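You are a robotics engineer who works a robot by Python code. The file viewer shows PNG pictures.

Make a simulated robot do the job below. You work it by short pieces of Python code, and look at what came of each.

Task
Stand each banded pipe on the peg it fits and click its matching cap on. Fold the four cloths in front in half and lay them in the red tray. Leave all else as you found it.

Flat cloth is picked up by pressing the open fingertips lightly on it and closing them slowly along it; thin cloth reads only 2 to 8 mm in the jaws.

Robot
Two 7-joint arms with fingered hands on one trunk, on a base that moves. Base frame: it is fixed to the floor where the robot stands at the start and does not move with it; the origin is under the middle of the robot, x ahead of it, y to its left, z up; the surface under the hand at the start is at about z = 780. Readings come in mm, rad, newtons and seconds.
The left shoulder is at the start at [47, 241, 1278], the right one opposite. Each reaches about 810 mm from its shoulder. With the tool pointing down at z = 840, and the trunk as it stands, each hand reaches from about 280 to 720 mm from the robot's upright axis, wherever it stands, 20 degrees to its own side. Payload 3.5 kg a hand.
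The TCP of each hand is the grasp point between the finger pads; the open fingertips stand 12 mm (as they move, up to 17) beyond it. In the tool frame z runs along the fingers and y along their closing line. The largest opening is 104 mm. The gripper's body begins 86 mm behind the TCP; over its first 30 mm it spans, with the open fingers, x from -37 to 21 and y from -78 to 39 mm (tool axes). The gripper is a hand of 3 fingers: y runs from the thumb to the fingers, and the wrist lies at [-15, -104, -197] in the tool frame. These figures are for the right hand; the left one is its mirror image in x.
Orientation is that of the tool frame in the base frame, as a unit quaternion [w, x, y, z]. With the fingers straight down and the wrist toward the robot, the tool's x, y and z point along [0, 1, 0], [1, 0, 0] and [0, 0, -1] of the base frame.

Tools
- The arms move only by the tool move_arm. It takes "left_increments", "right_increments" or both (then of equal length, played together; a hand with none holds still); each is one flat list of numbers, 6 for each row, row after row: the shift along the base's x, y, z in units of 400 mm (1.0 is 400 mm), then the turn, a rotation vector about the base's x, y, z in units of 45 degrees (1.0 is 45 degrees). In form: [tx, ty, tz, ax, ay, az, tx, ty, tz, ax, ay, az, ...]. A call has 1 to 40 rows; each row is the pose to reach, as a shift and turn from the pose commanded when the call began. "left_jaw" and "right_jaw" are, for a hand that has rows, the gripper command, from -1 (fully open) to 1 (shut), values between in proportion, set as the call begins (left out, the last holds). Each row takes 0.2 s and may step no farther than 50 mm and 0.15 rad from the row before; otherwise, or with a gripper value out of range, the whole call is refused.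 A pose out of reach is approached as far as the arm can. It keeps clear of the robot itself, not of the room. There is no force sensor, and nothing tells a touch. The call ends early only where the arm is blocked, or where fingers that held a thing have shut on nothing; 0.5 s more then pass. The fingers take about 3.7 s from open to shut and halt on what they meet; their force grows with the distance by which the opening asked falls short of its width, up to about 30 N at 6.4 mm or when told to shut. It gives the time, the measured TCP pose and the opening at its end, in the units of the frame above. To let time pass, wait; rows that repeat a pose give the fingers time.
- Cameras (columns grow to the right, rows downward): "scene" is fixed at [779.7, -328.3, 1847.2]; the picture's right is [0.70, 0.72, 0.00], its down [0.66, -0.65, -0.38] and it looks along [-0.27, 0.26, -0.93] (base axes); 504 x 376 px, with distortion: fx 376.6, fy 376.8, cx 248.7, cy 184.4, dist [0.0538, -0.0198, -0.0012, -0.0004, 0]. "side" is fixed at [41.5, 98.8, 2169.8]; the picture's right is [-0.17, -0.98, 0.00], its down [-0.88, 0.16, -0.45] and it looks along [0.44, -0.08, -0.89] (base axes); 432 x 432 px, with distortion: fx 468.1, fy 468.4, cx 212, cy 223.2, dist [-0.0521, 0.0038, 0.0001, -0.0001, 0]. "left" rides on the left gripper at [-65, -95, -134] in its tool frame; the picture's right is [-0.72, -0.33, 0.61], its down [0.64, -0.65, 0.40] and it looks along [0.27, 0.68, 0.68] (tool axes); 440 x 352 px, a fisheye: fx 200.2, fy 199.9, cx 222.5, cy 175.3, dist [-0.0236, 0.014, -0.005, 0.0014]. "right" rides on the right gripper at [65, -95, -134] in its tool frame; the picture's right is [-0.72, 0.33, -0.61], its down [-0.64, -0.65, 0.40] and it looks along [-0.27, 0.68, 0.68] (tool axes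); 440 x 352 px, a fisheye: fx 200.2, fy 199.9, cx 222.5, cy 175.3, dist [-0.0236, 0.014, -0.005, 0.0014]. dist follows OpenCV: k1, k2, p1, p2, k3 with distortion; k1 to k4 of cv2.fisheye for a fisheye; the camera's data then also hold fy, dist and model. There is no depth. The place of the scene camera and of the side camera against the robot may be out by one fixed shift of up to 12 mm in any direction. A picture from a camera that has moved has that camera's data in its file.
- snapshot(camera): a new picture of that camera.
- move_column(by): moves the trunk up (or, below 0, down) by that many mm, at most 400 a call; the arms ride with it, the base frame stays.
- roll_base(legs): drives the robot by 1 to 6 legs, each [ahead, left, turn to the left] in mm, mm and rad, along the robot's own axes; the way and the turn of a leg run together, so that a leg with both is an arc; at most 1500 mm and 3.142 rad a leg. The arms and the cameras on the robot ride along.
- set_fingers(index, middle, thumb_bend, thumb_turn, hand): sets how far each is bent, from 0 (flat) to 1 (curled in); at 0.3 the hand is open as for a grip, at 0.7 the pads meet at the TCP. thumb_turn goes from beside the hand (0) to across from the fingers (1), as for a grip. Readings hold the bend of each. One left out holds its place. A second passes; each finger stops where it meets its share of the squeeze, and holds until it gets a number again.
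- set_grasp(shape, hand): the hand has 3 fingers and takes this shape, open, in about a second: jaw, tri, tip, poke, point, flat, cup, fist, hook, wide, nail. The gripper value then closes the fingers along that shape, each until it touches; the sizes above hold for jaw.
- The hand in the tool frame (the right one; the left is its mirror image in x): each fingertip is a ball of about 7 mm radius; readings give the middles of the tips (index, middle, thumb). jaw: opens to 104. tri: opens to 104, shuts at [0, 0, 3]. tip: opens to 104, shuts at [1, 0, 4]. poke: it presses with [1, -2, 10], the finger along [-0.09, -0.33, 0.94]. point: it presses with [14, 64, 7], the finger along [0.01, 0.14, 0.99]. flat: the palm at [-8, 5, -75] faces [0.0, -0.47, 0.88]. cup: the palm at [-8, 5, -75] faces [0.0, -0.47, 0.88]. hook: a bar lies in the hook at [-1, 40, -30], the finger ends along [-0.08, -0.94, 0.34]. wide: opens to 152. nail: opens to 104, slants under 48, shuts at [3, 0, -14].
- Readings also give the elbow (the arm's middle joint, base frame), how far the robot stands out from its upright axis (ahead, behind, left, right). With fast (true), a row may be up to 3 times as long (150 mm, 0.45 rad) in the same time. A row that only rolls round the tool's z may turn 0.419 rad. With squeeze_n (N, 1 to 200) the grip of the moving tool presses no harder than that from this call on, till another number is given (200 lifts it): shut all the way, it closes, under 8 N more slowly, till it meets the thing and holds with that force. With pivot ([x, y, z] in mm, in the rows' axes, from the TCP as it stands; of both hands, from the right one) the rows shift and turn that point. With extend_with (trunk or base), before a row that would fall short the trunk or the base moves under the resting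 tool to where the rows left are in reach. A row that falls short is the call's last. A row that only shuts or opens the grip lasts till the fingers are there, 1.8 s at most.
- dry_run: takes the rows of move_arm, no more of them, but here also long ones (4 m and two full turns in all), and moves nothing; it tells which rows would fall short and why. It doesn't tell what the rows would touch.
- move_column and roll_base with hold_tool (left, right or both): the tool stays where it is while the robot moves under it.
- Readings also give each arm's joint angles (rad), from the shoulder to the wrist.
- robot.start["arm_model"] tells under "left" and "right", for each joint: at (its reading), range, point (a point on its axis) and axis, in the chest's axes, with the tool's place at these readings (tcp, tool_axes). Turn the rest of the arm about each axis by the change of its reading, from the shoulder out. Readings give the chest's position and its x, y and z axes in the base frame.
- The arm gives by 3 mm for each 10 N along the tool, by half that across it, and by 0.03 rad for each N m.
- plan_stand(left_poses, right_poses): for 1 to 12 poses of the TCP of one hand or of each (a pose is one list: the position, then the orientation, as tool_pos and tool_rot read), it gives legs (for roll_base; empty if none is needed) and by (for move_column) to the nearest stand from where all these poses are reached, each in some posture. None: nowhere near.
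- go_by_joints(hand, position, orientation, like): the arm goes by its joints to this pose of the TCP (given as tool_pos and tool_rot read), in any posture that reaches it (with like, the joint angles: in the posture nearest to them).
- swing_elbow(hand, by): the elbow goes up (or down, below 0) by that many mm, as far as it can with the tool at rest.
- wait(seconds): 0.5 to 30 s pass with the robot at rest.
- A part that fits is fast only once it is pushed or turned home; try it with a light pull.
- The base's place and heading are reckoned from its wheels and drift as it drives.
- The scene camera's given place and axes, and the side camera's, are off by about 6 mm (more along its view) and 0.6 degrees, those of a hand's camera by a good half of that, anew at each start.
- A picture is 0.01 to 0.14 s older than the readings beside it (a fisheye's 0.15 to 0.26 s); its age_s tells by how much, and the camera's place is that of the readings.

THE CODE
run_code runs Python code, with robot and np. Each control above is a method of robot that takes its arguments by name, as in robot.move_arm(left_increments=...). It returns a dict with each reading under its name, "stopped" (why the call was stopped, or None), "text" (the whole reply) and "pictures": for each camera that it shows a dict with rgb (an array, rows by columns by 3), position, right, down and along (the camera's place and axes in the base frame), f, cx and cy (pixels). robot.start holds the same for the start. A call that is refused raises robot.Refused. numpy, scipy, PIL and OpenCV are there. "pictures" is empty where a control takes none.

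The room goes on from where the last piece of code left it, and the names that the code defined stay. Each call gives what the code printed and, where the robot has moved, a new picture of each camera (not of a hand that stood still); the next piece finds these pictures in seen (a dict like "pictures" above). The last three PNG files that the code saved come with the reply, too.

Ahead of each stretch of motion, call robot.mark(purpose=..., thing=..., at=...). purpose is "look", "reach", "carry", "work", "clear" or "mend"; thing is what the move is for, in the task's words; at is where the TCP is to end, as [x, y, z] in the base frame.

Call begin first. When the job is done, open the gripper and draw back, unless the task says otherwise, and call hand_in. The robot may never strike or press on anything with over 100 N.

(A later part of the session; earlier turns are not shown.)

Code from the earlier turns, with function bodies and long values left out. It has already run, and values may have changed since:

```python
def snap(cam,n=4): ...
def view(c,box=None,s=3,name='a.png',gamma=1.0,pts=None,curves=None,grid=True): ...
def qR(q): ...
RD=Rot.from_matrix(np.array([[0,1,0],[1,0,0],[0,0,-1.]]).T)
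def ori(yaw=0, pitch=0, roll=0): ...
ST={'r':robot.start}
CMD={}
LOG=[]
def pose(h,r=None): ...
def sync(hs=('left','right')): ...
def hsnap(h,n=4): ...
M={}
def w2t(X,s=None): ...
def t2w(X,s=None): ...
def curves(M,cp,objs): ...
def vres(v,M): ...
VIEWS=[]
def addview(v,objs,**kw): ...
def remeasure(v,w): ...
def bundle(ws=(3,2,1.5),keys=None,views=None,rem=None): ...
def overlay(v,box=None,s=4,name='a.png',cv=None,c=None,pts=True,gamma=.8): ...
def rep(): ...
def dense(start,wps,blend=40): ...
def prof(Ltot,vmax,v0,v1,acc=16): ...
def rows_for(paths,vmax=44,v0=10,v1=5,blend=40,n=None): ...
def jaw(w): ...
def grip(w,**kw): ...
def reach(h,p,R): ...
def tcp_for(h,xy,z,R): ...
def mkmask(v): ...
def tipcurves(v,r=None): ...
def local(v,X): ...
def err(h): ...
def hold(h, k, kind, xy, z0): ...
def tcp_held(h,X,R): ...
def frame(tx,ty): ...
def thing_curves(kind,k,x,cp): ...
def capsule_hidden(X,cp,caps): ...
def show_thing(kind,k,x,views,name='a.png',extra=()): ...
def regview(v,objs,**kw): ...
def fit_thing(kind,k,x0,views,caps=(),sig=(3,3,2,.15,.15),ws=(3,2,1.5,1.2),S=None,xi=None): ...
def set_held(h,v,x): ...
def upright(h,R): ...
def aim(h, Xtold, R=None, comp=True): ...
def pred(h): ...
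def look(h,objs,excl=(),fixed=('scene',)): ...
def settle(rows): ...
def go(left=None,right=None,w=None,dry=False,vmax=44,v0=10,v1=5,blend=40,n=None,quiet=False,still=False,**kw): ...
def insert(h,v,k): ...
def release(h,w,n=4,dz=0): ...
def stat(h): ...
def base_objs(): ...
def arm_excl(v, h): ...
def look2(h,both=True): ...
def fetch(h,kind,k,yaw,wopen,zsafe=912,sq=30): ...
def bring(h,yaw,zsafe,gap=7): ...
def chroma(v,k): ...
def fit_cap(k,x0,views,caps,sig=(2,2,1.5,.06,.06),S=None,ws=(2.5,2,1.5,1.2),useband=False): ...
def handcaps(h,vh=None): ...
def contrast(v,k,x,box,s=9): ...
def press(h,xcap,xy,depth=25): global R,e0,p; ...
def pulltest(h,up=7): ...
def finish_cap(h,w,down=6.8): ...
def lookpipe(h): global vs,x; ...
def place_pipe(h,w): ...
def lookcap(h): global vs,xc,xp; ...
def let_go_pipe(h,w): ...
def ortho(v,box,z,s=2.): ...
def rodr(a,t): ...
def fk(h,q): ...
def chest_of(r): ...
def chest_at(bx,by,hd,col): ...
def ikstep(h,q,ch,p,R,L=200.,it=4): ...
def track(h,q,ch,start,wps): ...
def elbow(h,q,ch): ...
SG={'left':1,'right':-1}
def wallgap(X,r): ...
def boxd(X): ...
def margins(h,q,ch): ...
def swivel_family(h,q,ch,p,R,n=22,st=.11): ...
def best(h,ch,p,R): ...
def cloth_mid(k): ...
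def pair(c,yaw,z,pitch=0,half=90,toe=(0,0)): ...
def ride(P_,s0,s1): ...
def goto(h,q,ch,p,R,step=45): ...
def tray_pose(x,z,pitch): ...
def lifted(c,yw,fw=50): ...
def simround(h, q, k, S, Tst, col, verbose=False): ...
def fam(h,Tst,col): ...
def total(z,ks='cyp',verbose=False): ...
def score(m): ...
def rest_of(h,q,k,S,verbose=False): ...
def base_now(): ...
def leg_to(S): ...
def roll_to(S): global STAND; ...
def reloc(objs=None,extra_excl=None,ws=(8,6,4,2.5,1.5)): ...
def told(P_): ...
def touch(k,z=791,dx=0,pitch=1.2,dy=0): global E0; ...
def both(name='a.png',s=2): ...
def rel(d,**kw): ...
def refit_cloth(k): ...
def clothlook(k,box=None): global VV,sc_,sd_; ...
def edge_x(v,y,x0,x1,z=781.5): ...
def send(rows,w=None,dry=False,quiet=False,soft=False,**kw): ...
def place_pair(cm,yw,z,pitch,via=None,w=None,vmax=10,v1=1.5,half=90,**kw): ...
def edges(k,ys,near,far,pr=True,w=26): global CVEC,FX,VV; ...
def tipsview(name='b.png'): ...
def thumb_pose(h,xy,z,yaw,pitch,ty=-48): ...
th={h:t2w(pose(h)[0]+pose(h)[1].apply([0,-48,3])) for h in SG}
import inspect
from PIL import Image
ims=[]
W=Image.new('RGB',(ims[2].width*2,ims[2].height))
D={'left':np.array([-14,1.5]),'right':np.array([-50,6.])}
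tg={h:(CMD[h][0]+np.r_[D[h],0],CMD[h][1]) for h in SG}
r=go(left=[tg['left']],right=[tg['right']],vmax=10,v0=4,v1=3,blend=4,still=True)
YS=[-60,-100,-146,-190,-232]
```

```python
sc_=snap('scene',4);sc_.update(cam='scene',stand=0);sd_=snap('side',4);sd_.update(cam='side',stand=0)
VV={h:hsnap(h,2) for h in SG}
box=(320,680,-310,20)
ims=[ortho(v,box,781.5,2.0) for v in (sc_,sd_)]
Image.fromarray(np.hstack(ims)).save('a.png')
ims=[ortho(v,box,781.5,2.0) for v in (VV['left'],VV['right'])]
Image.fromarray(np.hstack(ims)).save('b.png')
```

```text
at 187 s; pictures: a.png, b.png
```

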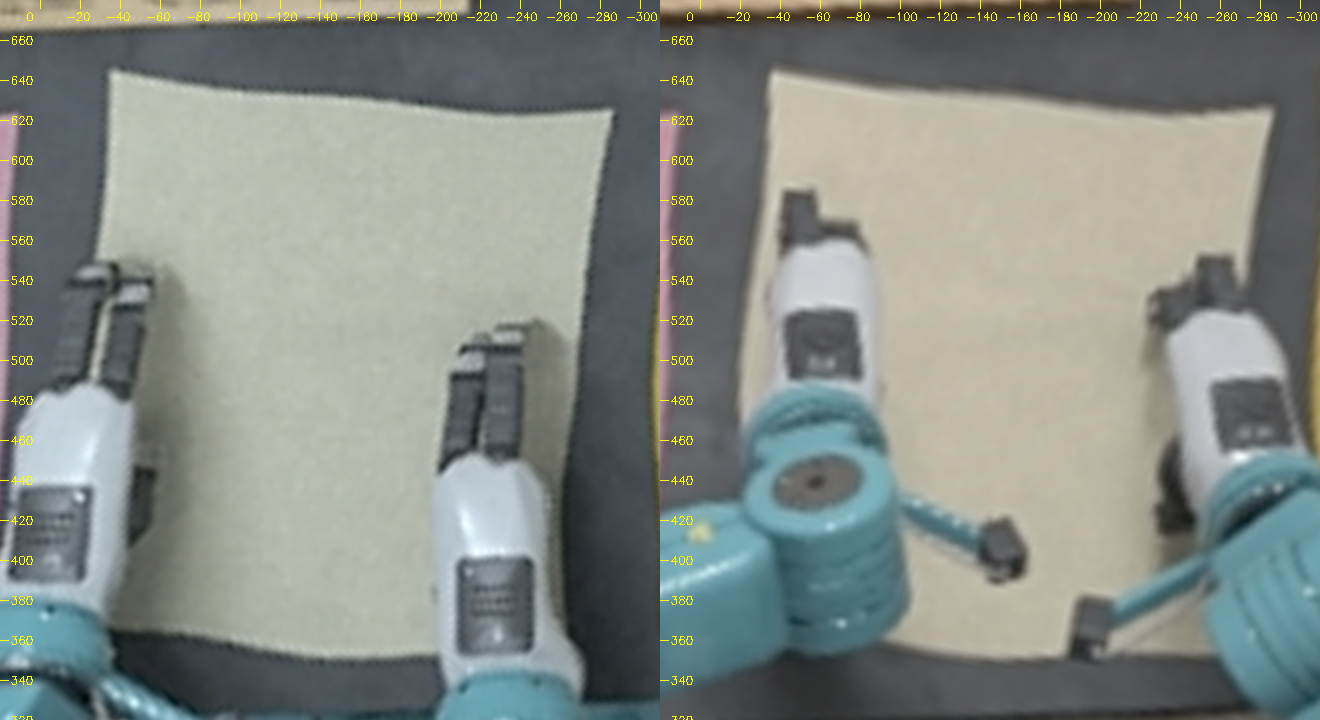

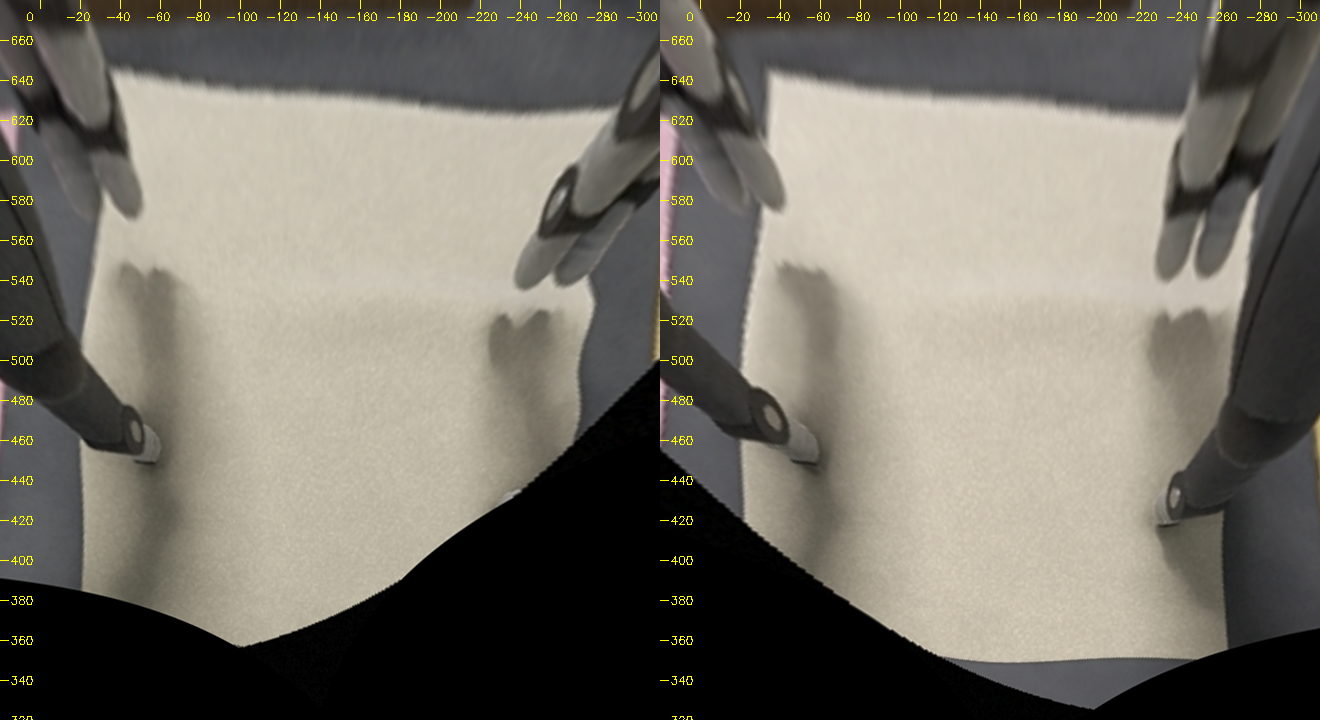

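```python
M['Kc']=np.array([366,-22,645,-35,625,-286,350,-266.])
refit_cloth('c')
print(M['Kc'].reshape(4,2))
clothlook('c')
```

```text
Traceback (most recent call last):
  File "code77", line 3, in <module>
    refit_cloth('c')
    ~~~~~~~~~~~^^^^^
  File "code63", line 10, in refit_cloth
    old=M['K'+k].copy();PRI['K'+k]=(old.copy(),np.ones(8)*5);bundle((7,4,2,1.5),keys=['K'+k],views=vv);print((M['K'+k]-old).reshape(4,2),cloth_mid(k))
                                                             ~~~~~~^^^^^^^^^^^^^^^^^^^^^^^^^^^^^^^^^^^
  File "code9", line 136, in bundle
    for v in (rem or views): remeasure(v,w)
                             ~~~~~~~~~^^^^^
  File "code9", line 130, in remeasure
    v['E']=measure(v,w); v['Ec']=[np.concatenate([e[i] for e in v['E'].values()]) for i in(1,2,3,4)]
                                  ~~~~~~~~~~~~~~^^^^^^^^^^^^^^^^^^^^^^^^^^^^^^^^^
ValueError: need at least one array to concatenate
at 187 s; pictures: none, as the robot has not moved
```

```python
for v in VIEWS[-3:]:
    print(v['cam'],{k:len(e[1]) for k,e in v.get('E',{}).items()}, [np.round(e.min(0)).tolist()+np.round(e.max(0)).tolist() for e in v.get('excl',[])])
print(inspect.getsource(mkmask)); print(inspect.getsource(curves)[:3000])
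```

```text
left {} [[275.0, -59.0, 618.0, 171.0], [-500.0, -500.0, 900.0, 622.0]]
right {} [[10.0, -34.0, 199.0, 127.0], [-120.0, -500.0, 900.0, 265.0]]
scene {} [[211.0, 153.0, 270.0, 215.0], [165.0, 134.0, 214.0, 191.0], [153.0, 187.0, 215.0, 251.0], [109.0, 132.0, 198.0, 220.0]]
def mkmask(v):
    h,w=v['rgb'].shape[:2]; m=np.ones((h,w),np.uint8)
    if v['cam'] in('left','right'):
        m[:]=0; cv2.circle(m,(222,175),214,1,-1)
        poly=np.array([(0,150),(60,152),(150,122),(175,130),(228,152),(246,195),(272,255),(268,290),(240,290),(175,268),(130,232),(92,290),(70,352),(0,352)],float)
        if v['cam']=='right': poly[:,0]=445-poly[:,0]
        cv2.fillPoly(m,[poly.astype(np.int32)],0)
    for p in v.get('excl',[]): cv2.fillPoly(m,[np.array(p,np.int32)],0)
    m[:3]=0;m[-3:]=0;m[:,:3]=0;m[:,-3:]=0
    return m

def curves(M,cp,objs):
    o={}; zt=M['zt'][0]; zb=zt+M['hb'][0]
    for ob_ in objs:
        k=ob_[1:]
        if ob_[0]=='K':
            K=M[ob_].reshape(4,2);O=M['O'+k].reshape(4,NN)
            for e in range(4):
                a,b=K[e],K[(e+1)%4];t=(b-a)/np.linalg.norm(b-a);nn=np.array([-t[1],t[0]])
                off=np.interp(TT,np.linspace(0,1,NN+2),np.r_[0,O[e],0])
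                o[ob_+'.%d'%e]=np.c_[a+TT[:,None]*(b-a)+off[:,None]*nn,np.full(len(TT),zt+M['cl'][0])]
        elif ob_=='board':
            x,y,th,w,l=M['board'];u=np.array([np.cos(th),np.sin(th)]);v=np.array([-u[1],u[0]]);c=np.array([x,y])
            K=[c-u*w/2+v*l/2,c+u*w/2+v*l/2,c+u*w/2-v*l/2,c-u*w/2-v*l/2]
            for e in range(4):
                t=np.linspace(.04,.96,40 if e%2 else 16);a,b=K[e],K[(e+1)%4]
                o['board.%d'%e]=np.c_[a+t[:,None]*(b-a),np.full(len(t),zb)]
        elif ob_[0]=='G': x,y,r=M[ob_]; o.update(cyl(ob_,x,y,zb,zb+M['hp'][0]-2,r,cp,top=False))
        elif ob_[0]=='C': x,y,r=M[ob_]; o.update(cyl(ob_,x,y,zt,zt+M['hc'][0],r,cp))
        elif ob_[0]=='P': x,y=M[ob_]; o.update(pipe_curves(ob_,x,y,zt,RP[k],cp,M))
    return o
at 187 s; pictures: none, as the robot has not moved
```

```python
cm=np.array([495.5,-146.]);yw=-4.3
T_={h:told(P_) for h,P_ in pair(cm,yw,799,0.3).items()}
robot.mark(purpose='reach',thing='cream cloth',at=[float(x) for x in T_['right'][0]-[0,0,7]])
r=rel([0,0,7],vmax=8,v0=8,v1=8)
r=go(**{h:[(T_[h][0]+[0,0,3],T_[h][1]),T_[h]] for h in SG},w={h:56 for h in SG},vmax=14,v0=8,v1=4,blend=4,still=True)
EE={h:err(h) for h in SG}
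print(EE)
V=both()
```

```text
left [498.7 -56.7 807.4] ypr [ 1.31 11.94 -0.06] w 78.5 elb [250.0, 215.0, 995.0] q [ 0.71  0.4  -1.29  1.79 -0.14 -1.36  1.36] tips [[-5.9, 45.9, 3.4], [11.0, 45.8, 3.8], [-0.2, -49.2, 2.9]]
right [ 466.5 -232.6  807. ] ypr [ 1.4  11.69 -0.14] w 78.8 elb [112.0, -428.0, 936.0] q [ 0.15  0.29 -0.65  1.98 -0.29 -1.17  0.74] tips [[5.6, 45.7, 4.5], [-11.5, 45.6, 4.1], [-0.1, -48.7, 2.8]]
t 187.7 base [21.8, -117.9, -0.004] chest [58.7, -117.0, 1230.5] out [540.0, 240.0, 400.0, 380.0]
  err left [-0.45  0.3  -0.11] [-0.06  0.06 -0.  ]
  err right [-0.74 -0.13 -0.51] [-0.15  0.31  0.07]
left [504.1 -58.3 798.8] ypr [-4.46  0.73 -0.05] w 55.3 elb [272.0, 214.0, 1013.0] q [ 0.81  0.4  -1.26  1.7   0.18 -1.29  1.18] tips [[-5.5, 35.6, 4.4], [9.9, 35.1, 4.2], [0.0, -36.4, 3.1]]
right [ 490.4 -237.5  799.2] ypr [-4.21  0.56  0.1 ] w 53.8 elb [160.0, -405.0, 941.0] q [ 0.31  0.21 -0.6   1.83 -0.13 -1.36  0.71] tips [[6.1, 34.8, 4.6], [-11.3, 34.2, 4.2], [-0.3, -36.0, 2.5]]
t 189.6 base [21.8, -117.9, -0.004] chest [58.6, -117.1, 1230.6] out [550.0, 240.0, 400.0, 350.0]
  err left [-0.08  0.11 -0.2 ] [-0.09 -0.43 -0.07]
  err right [-0.02  0.38  0.2 ] [ 0.08 -0.27  0.17]
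{'left': array([-0.08,  0.11, -0.2 ]), 'right': array([-0.02,  0.38,  0.2 ])}
at 190 s; pictures: scene, right, left, side, a.png
```

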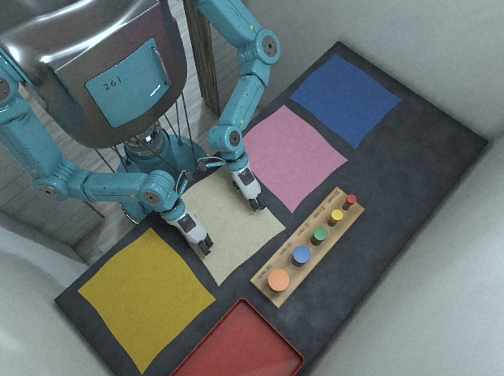

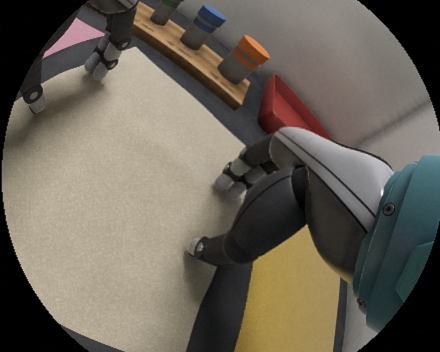

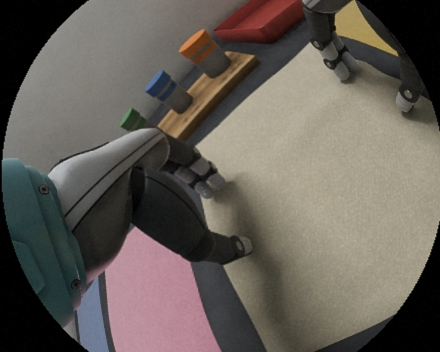

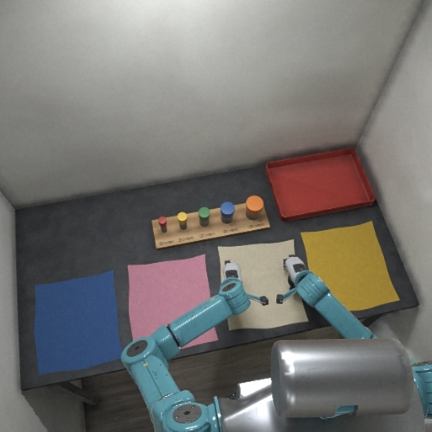

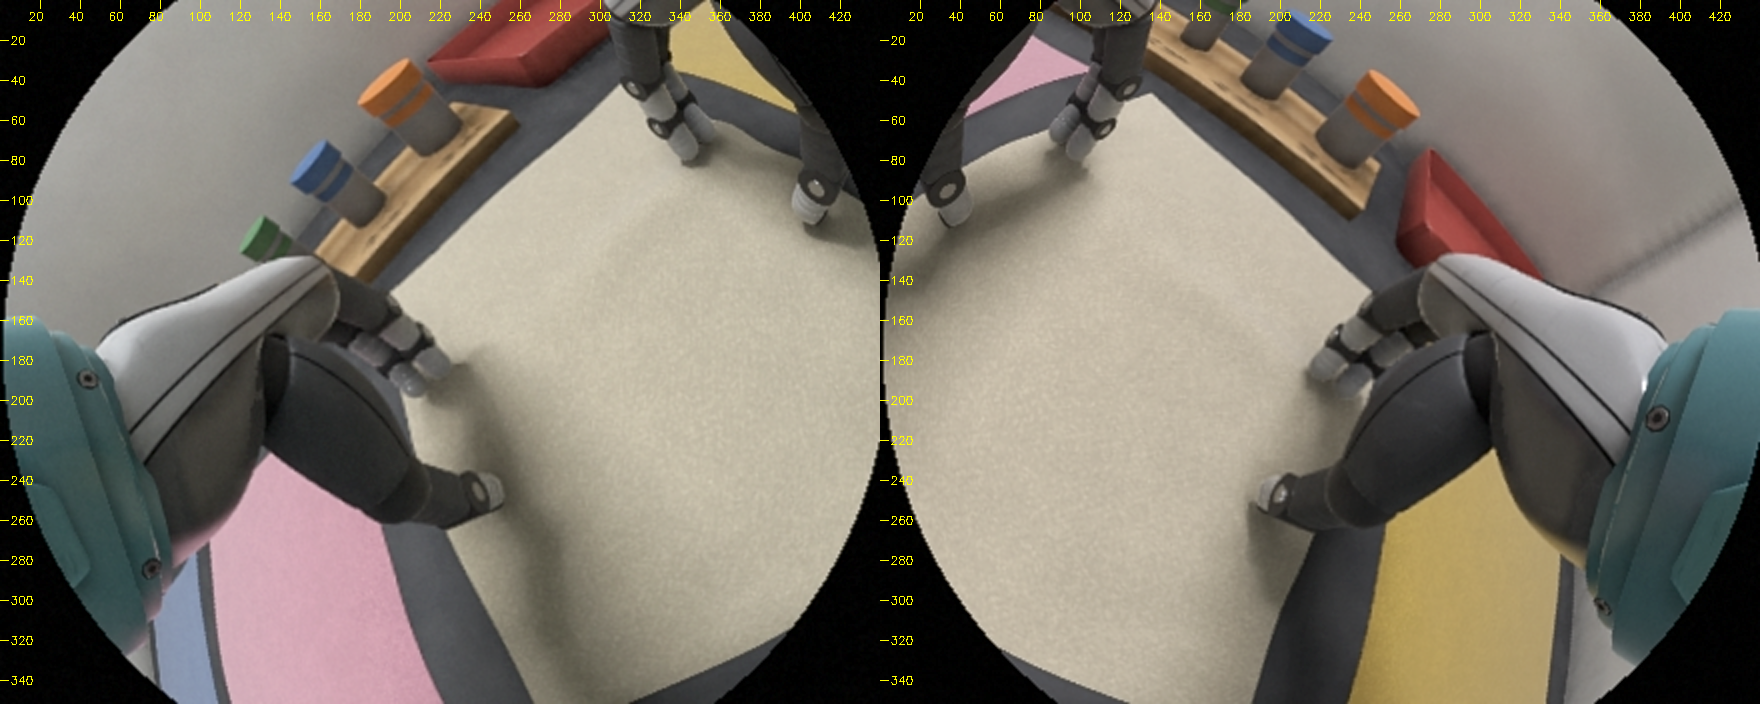

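```python
def tipsw(r,h):
    p=np.array(r[h+'_tool_pos'],float);R=qR(r[h+'_tool_rot']);T=np.array(r[h+'_fingertips'],float).reshape(3,3)
    return p,R,T,p+R.apply(T)
for i in range(len(LOG)-26,len(LOG)):
    r=LOG[i]
    s='%3d t%.1f '%(i,r['time_s'])
    for h in SG:
        p,R,T,W=tipsw(r,h);e=(R*RD.inv()).as_euler('ZYX',degrees=True)
        s+='| %s x%.1f z%.1f pit%.2f rol%.2f w%.1f y[%.1f %.1f %.1f] Z[%.1f %.1f %.1f] '%(h[0],p[0],p[2],-e[1],e[2],r[h+'_grip_width'],*T[:,1],*W[:,2])
    print(s,r['stopped'] or '')
```

```text
88 t145.0 | l x723.8 z864.9 pit0.73 rol0.11 w15.1 y[12.3 15.1 -14.8] Z[862.6 861.0 862.0] | r x729.2 z935.4 pit0.22 rol-0.14 w64.6 y[38.9 39.0 -42.0] Z[931.5 931.0 932.1]  
 89 t146.7 | l x722.4 z871.7 pit0.15 rol0.17 w14.9 y[14.8 15.8 -15.1] Z[868.7 866.9 870.0] | r x730.4 z935.2 pit0.22 rol-0.14 w64.6 y[38.9 39.0 -42.0] Z[931.3 930.8 931.9]  
 90 t147.2 | l x722.4 z871.5 pit0.07 rol0.25 w14.9 y[14.8 16.5 -15.2] Z[868.5 867.8 868.2] | r x730.4 z935.1 pit0.06 rol-0.10 w64.6 y[38.9 39.0 -42.0] Z[931.1 930.6 932.0]  
 91 t148.1 | l x722.9 z867.0 pit0.15 rol0.17 w15.8 y[12.9 15.9 -15.2] Z[864.1 863.6 863.7] | r x730.3 z935.2 pit0.22 rol-0.14 w64.6 y[38.9 39.0 -42.0] Z[931.3 930.8 931.9]  
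 92 t149.8 | l x722.3 z865.5 pit-0.01 rol0.16 w37.4 y[24.9 25.6 -26.2] Z[861.8 861.9 862.4] | r x730.4 z935.2 pit0.06 rol-0.10 w64.6 y[38.9 39.0 -42.0] Z[931.2 930.7 932.1]  
 93 t151.7 | l x659.2 z914.6 pit1.13 rol-0.02 w49.5 y[31.8 32.2 -33.3] Z[911.0 911.1 910.8] | r x667.9 z915.7 pit1.21 rol-0.11 w48.8 y[32.1 31.4 -32.2] Z[912.4 913.2 912.6]  
 94 t153.2 | l x659.4 z993.6 pit1.22 rol0.06 w49.5 y[31.8 32.2 -33.3] Z[990.1 990.2 989.8] | r x668.1 z994.0 pit1.13 rol-0.03 w48.8 y[32.1 31.4 -32.2] Z[990.6 991.4 991.0]  
 95 t155.0 | l x503.1 z994.9 pit1.30 rol0.14 w49.5 y[31.8 32.2 -33.3] Z[991.4 991.6 991.0] | r x510.6 z995.1 pit1.30 rol-0.03 w48.8 y[32.1 31.4 -32.2] Z[991.8 992.6 992.0]  
 96 t157.6 | l x491.6 z825.6 pit1.30 rol0.14 w49.5 y[31.8 32.2 -33.3] Z[822.1 822.3 821.7] | r x497.8 z825.7 pit1.13 rol-0.18 w48.8 y[32.1 31.4 -33.6] Z[822.3 823.2 821.8]  
 97 t158.8 | l x491.2 z825.1 pit1.30 rol0.14 w49.5 y[31.8 32.2 -33.3] Z[821.6 821.8 821.2] | r x497.8 z825.6 pit1.05 rol-0.10 w48.8 y[32.1 31.4 -33.6] Z[822.2 823.0 821.8]  
 98 t160.1 | l x491.1 z792.5 pit1.30 rol0.14 w49.9 y[31.8 32.2 -33.0] Z[789.0 789.2 788.2] | r x497.7 z792.7 pit1.13 rol-0.18 w49.0 y[32.1 31.4 -33.5] Z[789.3 790.2 788.6]  
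 99 t165.3 | l x491.1 z792.1 pit1.38 rol0.22 w0.0 y[-2.7 -0.7 -1.5] Z[790.0 788.2 790.3] | r x497.1 z791.8 pit1.13 rol-0.18 w0.0 y[-2.8 -1.3 -4.7] Z[789.9 787.9 789.0]  
100 t173.1 | l x491.4 z806.8 pit1.30 rol0.14 w0.0 y[3.1 4.5 -4.4] Z[803.2 803.6 803.6] | r x496.9 z807.4 pit1.21 rol-0.26 w0.0 y[4.2 3.3 -7.2] Z[803.9 803.6 805.7]  
101 t174.5 | l x491.4 z806.8 pit1.30 rol0.14 w101.5 y[57.4 58.5 -59.5] Z[804.4 804.5 803.0] | r x496.9 z807.2 pit1.21 rol-0.26 w99.7 y[58.9 58.7 -61.2] Z[806.7 804.8 804.8]  
102 t175.7 | l x493.5 z791.0 pit1.30 rol0.13 w102.4 y[57.4 58.5 -59.5] Z[788.6 788.7 787.2] | r x501.9 z790.7 pit1.13 rol-0.19 w98.3 y[59.7 58.8 -60.2] Z[788.8 787.0 788.3]  
103 t177.5 | l x495.1 z792.8 pit1.30 rol0.13 w76.1 y[43.4 43.2 -55.0] Z[788.6 790.1 790.7] | r x502.9 z793.3 pit0.89 rol0.06 w75.1 y[43.5 42.9 -50.7] Z[790.5 790.4 790.8]  stopped in row 1 (left hand): the held thing left the tool; the commanded pose is now the measured one
104 t178.4 | l x495.3 z800.8 pit1.30 rol0.13 w71.5 y[43.4 43.2 -44.1] Z[796.6 798.1 797.6] | r x502.5 z801.0 pit0.89 rol-0.10 w72.2 y[43.5 42.9 -44.4] Z[798.2 798.1 796.7]  
105 t179.8 | l x514.9 z795.1 pit0.49 rol-0.00 w95.0 y[54.4 54.3 -55.0] Z[792.1 792.0 791.4] | r x519.4 z795.5 pit0.32 rol-0.00 w94.7 y[54.0 54.3 -55.0] Z[791.5 791.6 792.1]  
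106 t180.3 | l x514.7 z795.1 pit0.49 rol-0.00 w95.0 y[54.4 54.3 -55.0] Z[792.1 792.0 791.4] | r x519.3 z795.5 pit0.32 rol-0.00 w94.7 y[54.0 54.3 -55.0] Z[791.5 791.6 792.1]  
107 t181.1 | l x514.7 z792.7 pit0.49 rol-0.00 w95.0 y[54.4 54.3 -55.0] Z[789.7 789.6 789.0] | r x518.7 z792.1 pit0.24 rol-0.08 w94.7 y[54.0 54.3 -55.0] Z[788.0 788.1 788.8]  
108 t183.2 | l x514.8 z792.7 pit0.49 rol-0.00 w79.6 y[45.9 45.8 -47.6] Z[789.7 789.3 789.8] | r x519.0 z792.5 pit0.32 rol-0.00 w39.4 y[28.0 30.8 -26.9] Z[788.0 789.3 789.7]  stopped in row 3 (right hand): the held thing left the tool; the commanded pose is now the measured one
109 t184.0 | l x514.8 z792.7 pit0.49 rol-0.00 w79.6 y[45.9 45.8 -47.6] Z[789.7 789.3 789.8] | r x518.9 z792.5 pit0.16 rol-0.00 w78.5 y[45.7 45.6 -48.6] Z[788.1 788.5 788.0]  
110 t185.5 | l x513.6 z801.6 pit12.02 rol-0.14 w79.4 y[45.9 45.8 -47.6] Z[807.8 807.4 789.2] | r x517.3 z801.8 pit11.85 rol0.02 w77.2 y[45.7 45.6 -47.2] Z[806.8 807.1 788.9]  
111 t187.0 | l x499.9 z801.5 pit11.93 rol-0.22 w78.8 y[45.9 45.8 -46.6] Z[807.7 807.2 788.9] | r x467.8 z801.6 pit11.85 rol0.00 w76.9 y[45.7 45.6 -47.2] Z[806.6 806.9 788.7]  
112 t187.7 | l x498.7 z807.4 pit11.94 rol-0.06 w78.5 y[45.9 45.8 -49.2] Z[813.6 813.1 794.4] | r x466.5 z807.0 pit11.69 rol-0.14 w78.8 y[45.7 45.6 -48.7] Z[811.8 812.2 794.4]  
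113 t189.6 | l x504.1 z798.8 pit0.73 rol-0.05 w55.3 y[35.6 35.1 -36.4] Z[794.9 795.0 795.2] | r x490.4 z799.2 pit0.56 rol0.10 w53.8 y[34.8 34.2 -36.0] Z[795.0 795.3 796.3]
at 190 s; pictures: none, as the robot has not moved
```

```python
def findpics(o,path,depth=0,out=None):
    if isinstance(o,dict):
        if 'rgb' in o and 'position' in o: out.append((path,o.get('cam'),np.round(o['position']).tolist(),o.get('stand')));return
        if depth<2:
            for k,v in o.items(): findpics(v,path+'[%r]'%k,depth+1,out)
    elif isinstance(o,(list,tuple)) and depth<2 and len(o)<60:
        for k,v in enumerate(o): findpics(v,path+'[%d]'%k,depth+1,out)
out=[]
for k,v in list(globals().items()):
    if k not in('VIEWS','out'): findpics(v,k,0,out)
for o in out: print(o)
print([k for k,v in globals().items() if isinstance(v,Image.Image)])
import os;print(os.listdir('.'))
```

```text
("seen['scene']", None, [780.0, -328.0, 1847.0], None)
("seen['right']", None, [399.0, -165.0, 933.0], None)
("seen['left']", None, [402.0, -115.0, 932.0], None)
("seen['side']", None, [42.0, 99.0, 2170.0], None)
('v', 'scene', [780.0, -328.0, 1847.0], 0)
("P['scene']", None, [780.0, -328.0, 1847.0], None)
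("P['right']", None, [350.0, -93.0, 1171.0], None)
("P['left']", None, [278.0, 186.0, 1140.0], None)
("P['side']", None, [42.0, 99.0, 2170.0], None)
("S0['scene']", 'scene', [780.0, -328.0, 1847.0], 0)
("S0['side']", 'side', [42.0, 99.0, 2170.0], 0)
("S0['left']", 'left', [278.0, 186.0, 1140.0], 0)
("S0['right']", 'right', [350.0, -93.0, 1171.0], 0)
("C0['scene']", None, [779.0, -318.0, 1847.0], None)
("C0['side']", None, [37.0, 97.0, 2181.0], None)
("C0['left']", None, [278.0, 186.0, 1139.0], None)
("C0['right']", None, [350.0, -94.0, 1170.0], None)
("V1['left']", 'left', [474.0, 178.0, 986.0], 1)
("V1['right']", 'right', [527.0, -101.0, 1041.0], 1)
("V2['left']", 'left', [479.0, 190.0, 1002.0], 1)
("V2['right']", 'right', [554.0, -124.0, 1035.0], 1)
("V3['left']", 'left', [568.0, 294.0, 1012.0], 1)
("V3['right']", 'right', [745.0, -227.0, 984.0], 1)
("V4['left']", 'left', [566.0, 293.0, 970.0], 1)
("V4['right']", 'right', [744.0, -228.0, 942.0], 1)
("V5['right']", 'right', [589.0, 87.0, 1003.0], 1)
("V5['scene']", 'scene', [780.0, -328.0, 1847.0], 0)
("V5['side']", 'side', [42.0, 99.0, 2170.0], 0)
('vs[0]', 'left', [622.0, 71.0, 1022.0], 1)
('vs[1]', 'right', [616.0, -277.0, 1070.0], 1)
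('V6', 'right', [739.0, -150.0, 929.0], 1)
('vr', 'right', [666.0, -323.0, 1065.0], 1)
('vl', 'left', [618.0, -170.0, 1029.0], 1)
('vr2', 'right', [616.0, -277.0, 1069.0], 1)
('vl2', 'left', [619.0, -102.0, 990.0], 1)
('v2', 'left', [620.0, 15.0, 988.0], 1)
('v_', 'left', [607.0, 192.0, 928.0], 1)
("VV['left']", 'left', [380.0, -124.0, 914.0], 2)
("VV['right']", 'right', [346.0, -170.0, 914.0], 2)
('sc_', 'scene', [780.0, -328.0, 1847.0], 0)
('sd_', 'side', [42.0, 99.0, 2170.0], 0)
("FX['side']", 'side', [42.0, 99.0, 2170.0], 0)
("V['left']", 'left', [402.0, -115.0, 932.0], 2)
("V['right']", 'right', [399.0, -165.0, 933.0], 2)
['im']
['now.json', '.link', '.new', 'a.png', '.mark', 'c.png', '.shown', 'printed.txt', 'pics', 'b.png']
at 190 s; pictures: none, as the robot has not moved
```

```python
L_=sorted(os.listdir('pics'),key=lambda f:os.path.getmtime('pics/'+f));print(len(L_));print(L_[-60:])
```

```text
1296
['536_right.json', '589_side.png', '714_side.png', '507_left.json', '533_right.json', '266_side.json', '021_left.png', '087_side.json', '212_right.json', '107_right.json', '603_right.json', '620_right.json', '122_side.png', '048_side.png', '510_left.json', '630_right.json', '156_scene.json', '592_scene.png', '419_right.png', '013_side.png', '665_side.png', '701_right.json', '166_right.png', '225_left.png', '699_left.png', '716_left.json', '354_side.png', '521_side.png', '463_right.png', '001_scene.json', '142_side.png', '619_right.json', '447_right.png', '158_side.png', '448_right.png', '603_left.png', '246_left.png', '437_left.json', '620_left.json', '000_right.json', '203_left.png', '529_left.json', '000_side.png', '691_scene.json', '126_right.png', '584_scene.json', '225_left.json', '266_side.png', '598_right.json', '274_left.png', '608_right.json', '031_right.json',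 '534_right.json', '141_side.json', '488_right.png', '664_side.png', '212_right.png', '287_side.json', '620_scene.png', '238_right.png']
at 190 s; pictures: none, as the robot has not moved
```

```python
import json
L_=sorted(f for f in os.listdir('pics') if f.endswith('.json'))
print(open('pics/'+[f for f in L_ if 'left' in f][-1]).read()[:800])
for f in L_:
    if int(f[:3])>=585 and ('left' in f or 'right' in f):
        d=json.load(open('pics/'+f));print(f,np.round(d['position']).tolist(),end='; ')
```

```text
{"position": [401.7, -115.1, 932.0], "right": [-0.3733, -0.6937, -0.6159], "down": [-0.5968, 0.6878, -0.4132], "along": [0.7102, 0.2134, -0.6708], "f": 200.2, "cx": 222.5, "cy": 175.3, "fy": 199.9, "dist": [-0.0236, 0.014, -0.005, 0.0014], "model": "fisheye", "age_s": 0.228}
589_left.json [406.0, -129.0, 1127.0]; 589_right.json [410.0, -179.0, 1128.0]; 592_left.json [395.0, -125.0, 958.0]; 592_right.json [398.0, -175.0, 958.0]; 594_left.json [394.0, -125.0, 957.0]; 595_left.json [394.0, -125.0, 957.0]; 596_left.json [394.0, -125.0, 957.0]; 597_right.json [398.0, -175.0, 958.0]; 598_right.json [398.0, -175.0, 958.0]; 599_right.json [398.0, -175.0, 958.0]; 600_left.json [394.0, -125.0, 957.0]; 600_right.json [398.0, -175.0, 958.0]; 603_left.json [394.0, -127.0, 924.0]; 603_right.json [398.0, -176.0, 926.0]; 606_left.json [394.0, -127.0, 924.0]; 607_left.json [394.0, -127.0, 924.0]; 608_right.json [398.0, -176.0, 924.0]; 609_right.json [398.0, -176.0, 924.0]; 613_left.json [394.0, -127.0, 924.0]; 613_right.json [398.0, -176.0, 924.0]; 616_left.json [394.0, -127.0, 939.0]; 617_left.json [394.0, -127.0, 939.0]; 618_right.json [397.0, -176.0, 940.0]; 619_right.json [397.0, -176.0, 940.0]; 620_left.json [394.0, -127.0, 939.0]; 620_right.json [397.0, -176.0, 940.0];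 623_left.json [394.0, -127.0, 939.0]; 624_left.json [394.0, -127.0, 939.0]; 625_right.json [397.0, -176.0, 940.0]; 626_right.json [397.0, -176.0, 940.0]; 630_left.json [394.0, -127.0, 939.0]; 630_right.json [397.0, -176.0, 940.0]; 635_left.json [399.0, -127.0, 925.0]; 635_right.json [403.0, -176.0, 927.0]; 636_left.json [399.0, -127.0, 925.0]; 637_left.json [399.0, -127.0, 925.0]; 638_right.json [403.0, -176.0, 927.0]; 639_right.json [403.0, -176.0, 927.0]; 646_left.json [399.0, -127.0, 925.0]; 647_right.json [403.0, -176.0, 927.0]; 653_left.json [419.0, -125.0, 928.0]; 654_right.json [422.0, -175.0, 930.0]; 655_left.json [419.0, -125.0, 928.0]; 655_right.json [422.0, -175.0, 930.0]; 656_left.json [419.0, -125.0, 928.0]; 657_right.json [422.0, -175.0, 930.0]; 662_left.json [419.0, -125.0, 926.0]; 663_right.json [422.0, -176.0, 926.0]; 668_left.json [419.0, -125.0, 926.0]; 669_right.json [422.0, -175.0, 927.0]; 672_left.json [419.0, -125.0, 926.0]; 672_right.json [422.0, -175.0, 927.0]; 681_left.json [419.0, -125.0, 926.0]; 682_left.json [419.0, -125.0, 926.0]; 683_left.json [419.0, -125.0, 926.0]; 684_left.json [419.0, -125.0, 926.0]; 685_right.json [422.0, -175.0, 927.0]; 686_right.json [422.0, -175.0, 927.0]; 687_right.json [422.0, -175.0, 927.0]; 688_right.json [422.0, -175.0, 927.0]; 691_left.json [393.0, -125.0, 914.0]; 691_right.json [395.0, -176.0, 914.0]; 694_left.json [393.0, -125.0, 914.0]; 695_right.json [395.0, -176.0, 914.0]; 698_left.json [380.0, -124.0, 914.0]; 699_left.json [380.0, -124.0, 914.0]; 700_right.json [346.0, -170.0, 914.0]; 701_right.json [346.0, -170.0, 914.0]; 702_left.json [380.0, -124.0, 914.0]; 703_right.json [346.0, -170.0, 914.0]; 706_left.json [380.0, -124.0, 914.0]; 706_right.json [346.0, -170.0, 914.0]; 715_left.json [380.0, -124.0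, 914.0]; 716_left.json [380.0, -124.0, 914.0]; 717_right.json [346.0, -170.0, 914.0]; 718_right.json [346.0, -170.0, 914.0]; 719_left.json [380.0, -124.0, 914.0]; 720_left.json [380.0, -124.0, 914.0]; 721_right.json [346.0, -170.0, 914.0]; 722_right.json [346.0, -170.0, 914.0]; 730_left.json [402.0, -115.0, 932.0]; 731_left.json [402.0, -115.0, 932.0]; 732_right.json [399.0, -165.0, 933.0]; 733_right.json [399.0, -165.0, 933.0]; 734_left.json [402.0, -115.0, 932.0]; 734_right.json [399.0, -165.0, 933.0];
at 190 s; pictures: none, as the robot has not moved
```

```python
def loadpic(n,cam,stand=2):
    d=json.load(open('pics/%03d_%s.json'%(n,cam)));d={k:(np.array(v,float) if isinstance(v,list) else v) for k,v in d.items()}
    d['rgb']=np.array(Image.open('pics/%03d_%s.png'%(n,cam)).convert('RGB'));d['cam']=cam;d['stand']=stand;return d
A=[loadpic(603,'left'),loadpic(606,'left'),loadpic(613,'left'),loadpic(616,'left')]
B=[loadpic(603,'right'),loadpic(608,'right'),loadpic(613,'right'),loadpic(618,'right')]
Image.fromarray(np.vstack([np.hstack([a['rgb'] for a in A]),np.hstack([a['rgb'] for a in B])])).save('a.png')
l1,l2=loadpic(681,'left'),loadpic(694,'left');r1,r2=loadpic(685,'right'),loadpic(695,'right')
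Image.fromarray(np.hstack([view(l1,(300,20,440,140),6,None,1.2),view(l2,(300,20,440,140),6,None,1.2)])).save('b.png')
box=(360,680,-310,20)
Image.fromarray(np.hstack([ortho(v,box,781.5,2.4) for v in (l2,r2)])).save('c.png')
```

```text
at 190 s; pictures: a.png, b.png, c.png
```

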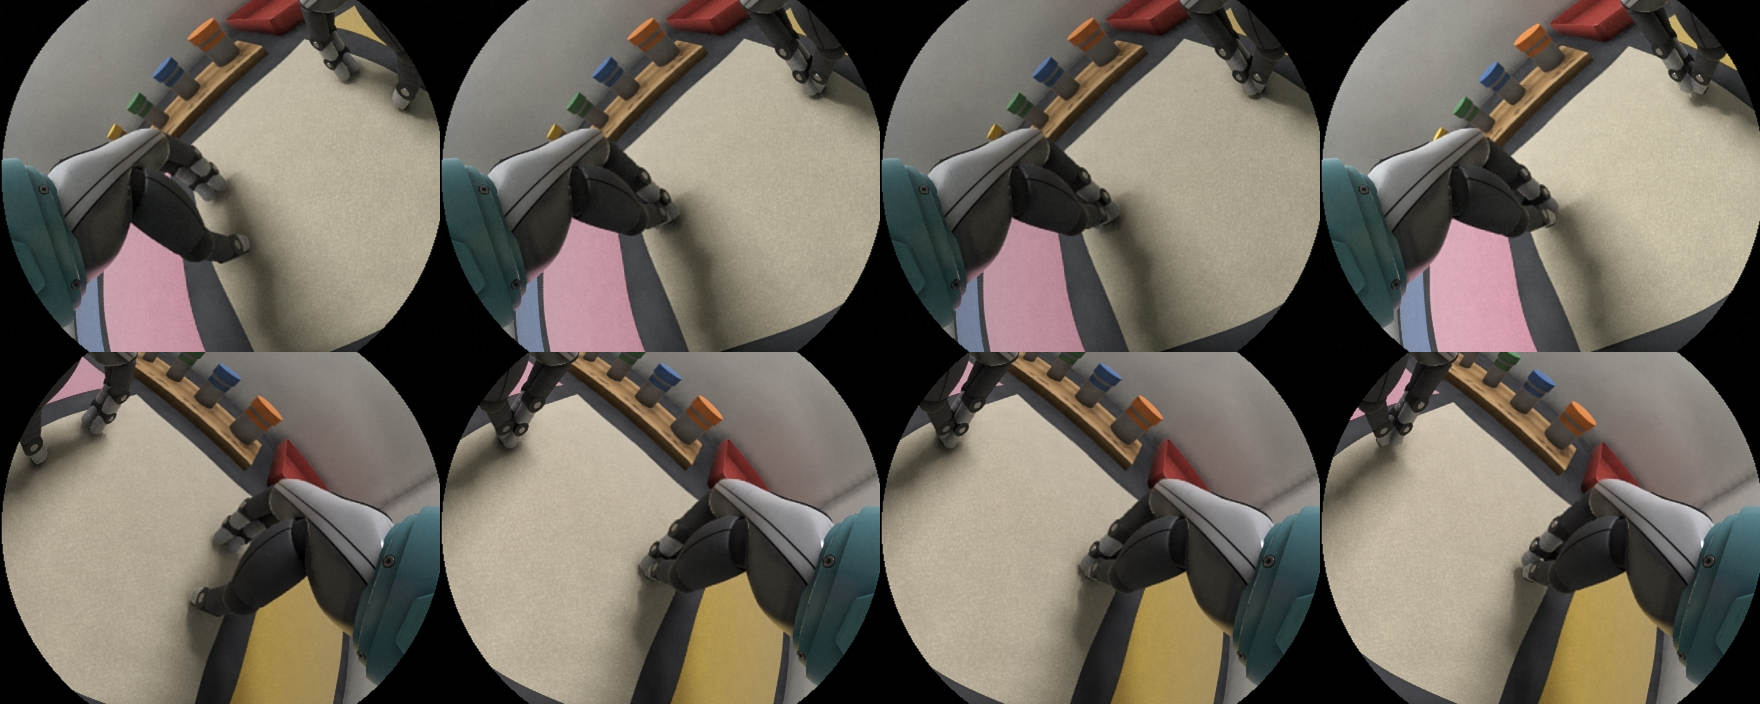

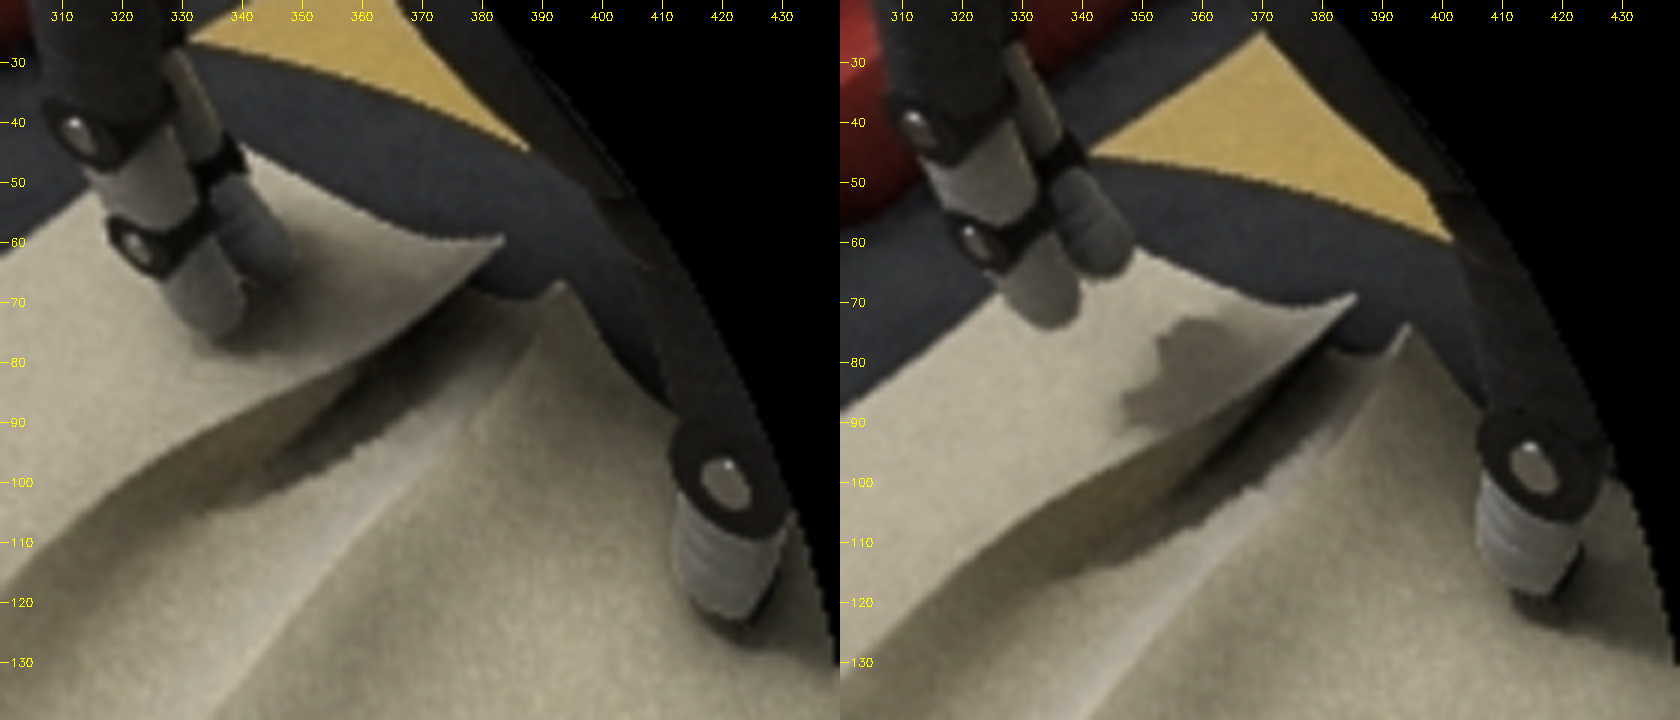

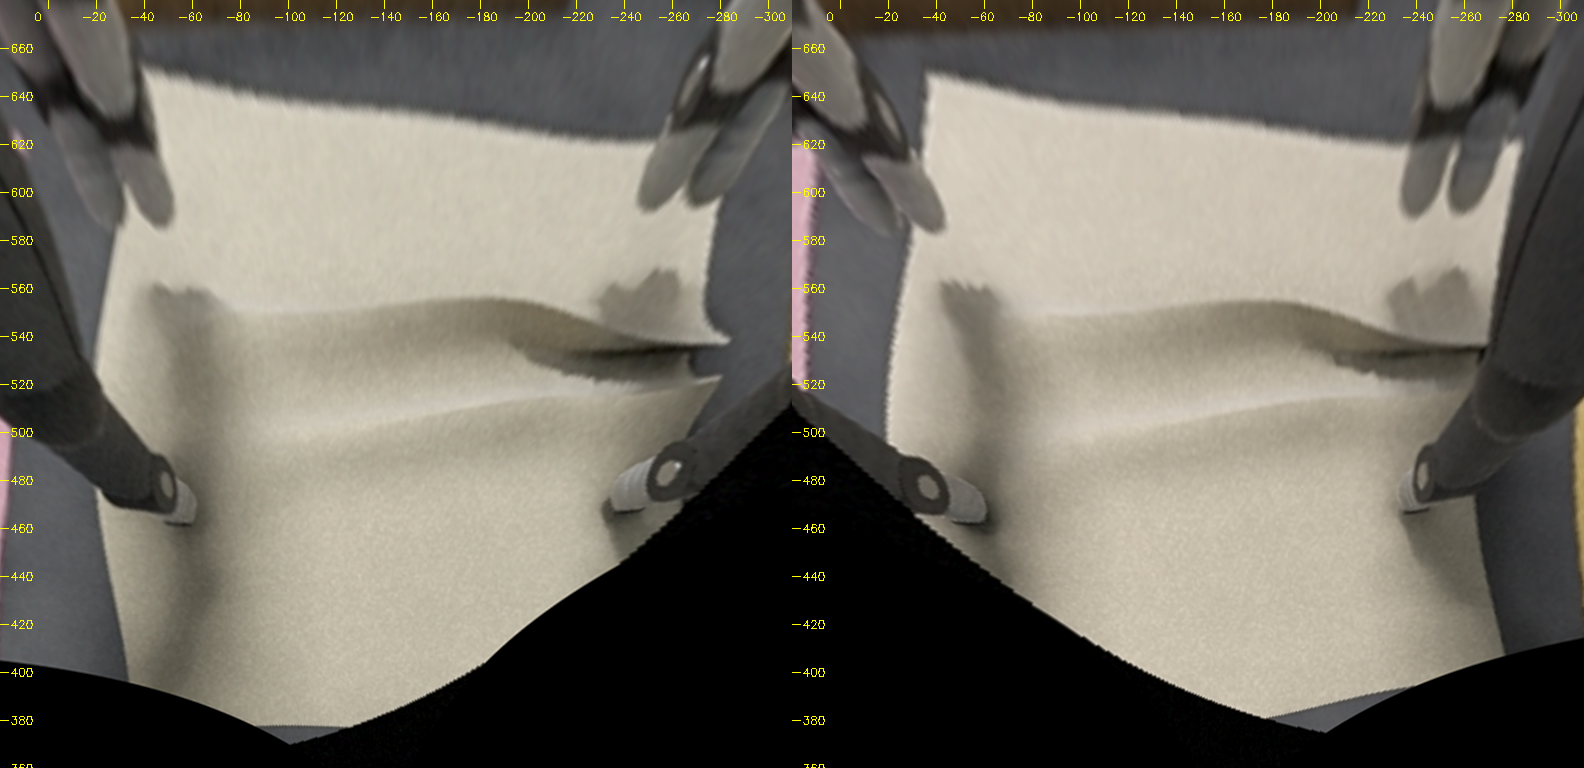

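```python
rows_=set()
for r in LOG:
    for h in SG:
        try: T=np.array(r[h+'_fingertips'],float).reshape(3,3)
        except Exception: continue
        rows_.add((h,)+tuple(T[:,1:].ravel().round(1)))
A=np.array([x[1:] for x in rows_]);H=np.array([x[0] for x in rows_])
for lo,hi in((5,12),(12,18),(18,24),(24,30),(30,36),(36,42),(42,48),(48,56),(56,62)):
    s='%d-%d '%(lo,hi)
    for h in SG:
        for j,nm in enumerate(('i','m','t')):
            m=(H==h)&(abs(A[:,2*j])>=lo)&(abs(A[:,2*j])<hi)
            s+=' %s%s %.1f(%d)'%(h[0],nm,np.median(A[m,2*j+1]) if m.any() else np.nan,m.sum())
    print(s)
print(ST['r']['text'])
```

```text
5-12  li nan(0) lm nan(0) lt nan(0) ri 5.4(1) rm 3.5(2) rt 1.6(1)
12-18  li 3.5(16) lm 4.0(17) lt 2.7(9) ri 5.0(1) rm nan(0) rt 3.4(2)
18-24  li 4.1(15) lm 4.0(14) lt 2.8(14) ri nan(0) rm nan(0) rt nan(0)
24-30  li 4.1(13) lm 3.8(13) lt 2.8(16) ri 3.9(17) rm 4.0(16) rt 2.5(4)
30-36  li 4.2(8) lm 4.1(8) lt 3.2(12) ri 4.0(4) rm 3.2(5) rt 2.8(10)
36-42  li 4.0(2) lm 3.8(2) lt 3.1(3) ri 4.0(1) rm 4.6(1) rt 3.0(7)
42-48  li 3.4(6) lm 3.8(6) lt 2.8(4) ri 4.4(6) rm 4.0(6) rt 3.2(4)
48-56  li 3.5(1) lm 3.6(1) lt 2.9(3) ri 4.3(1) rm 4.2(1) rt 3.0(4)
56-62  li 2.9(2) lm 4.0(2) lt 2.1(2) ri 2.6(3) rm 4.0(3) rt 1.2(3)
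time_s: 189.6
left_tool_pos: [504.1, -58.3, 798.8]
left_tool_rot: [0.005, 0.734, 0.679, 0.004]
left_grip_width: 55.3
left_shape: jaw
left_bend: [0.49, 0.49, 0.49, 1.0]
left_fingertips: [[-5.5, 35.6, 4.4], [9.9, 35.1, 4.2], [0.0, -36.4, 3.1]]
left_joint angles: [0.81, 0.398, -1.262, 1.7, 0.18, -1.293, 1.182]
left_elbow: [272.0, 214.0, 1013.0]
right_tool_pos: [490.4, -237.5, 799.2]
right_tool_rot: [0.003, 0.733, 0.681, 0.004]
right_grip_width: 53.8
right_shape: jaw
right_bend: [0.49, 0.49, 0.51, 1.0]
right_fingertips: [[6.1, 34.8, 4.6], [-11.3, 34.2, 4.2], [-0.3, -36.0, 2.5]]
right_joint angles: [0.309, 0.209, -0.595, 1.826, -0.129, -1.363, 0.707]
right_elbow: [160.0, -405.0, 941.0]
left joints allow a turn about the tool's z of: [2.443, -1.92]
right joints allow a turn about the tool's z of: [0.698, -3.665]
trunk travel left (down, up): [-325.0, 429.0]
robot x, y, heading: [21.8, -117.9, -0.004]
stands out: [550.0, 240.0, 400.0, 350.0]
chest position: [58.6, -117.1, 1230.6]
chest axes: [[0.9941, -0.0032, -0.1084], [0.0033, 1.0, 0.0], [0.1084, -0.0004, 0.9941]]
at 190 s; pictures: none, as the robot has not moved
```

```python
ZT={'left':791.3,'right':791.5}
T_={h:told(P_) for h,P_ in pair(cm,yw,792,0.35).items()}
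paths={h:[(np.r_[T_[h][0][:2]-EE[h][:2],ZT[h]-EE[h][2]],T_[h][1])] for h in SG}
rows={}
for h in SG:
    d=paths[h][0][0]-CMD[h][0];rv=(paths[h][0][1]*CMD[h][1].inv()).as_rotvec()
    rows[h]=np.array([np.r_[d*f,rv*f] for f in (.2,.4,.6,.78,.9,1,1)])
r=send(rows,{h:68 for h in SG})
for h in SG: print(h,'give',err(h)-EE[h],tipsw(r,h)[3][:,2])
V=both()
```

```text
left [503.8 -58.6 792.1] ypr [-4.46  0.57 -0.06] w 66.2 elb [271.0, 213.0, 1011.0] q [ 0.8   0.39 -1.26  1.68  0.17 -1.28  1.18] tips [[-6.0, 40.9, 4.9], [10.7, 40.7, 4.0], [0.2, -41.3, 2.8]]
right [ 490.7 -238.   792.2] ypr [-4.21  0.56  0.1 ] w 67.0 elb [159.0, -405.0, 940.0] q [ 0.3   0.21 -0.6   1.81 -0.13 -1.34  0.71] tips [[6.6, 40.5, 4.0], [-11.5, 41.1, 3.7], [0.3, -42.4, 3.9]]
t 191.8 base [21.8, -117.9, -0.004] chest [58.4, -116.9, 1230.7] out [560.0, 240.0, 400.0, 350.0]
  err left [-0.46 -0.09  0.6 ] [-0.08 -0.21 -0.07]
  err right [0.26 0.26 0.9 ] [ 0.09 -0.22  0.17]
left give [-0.38 -0.19  0.8 ] [787.61 788.49 788.89]
right give [ 0.28 -0.12  0.7 ] [788.61 788.88 787.88]
at 192 s; pictures: scene, right, left, side, a.png
```

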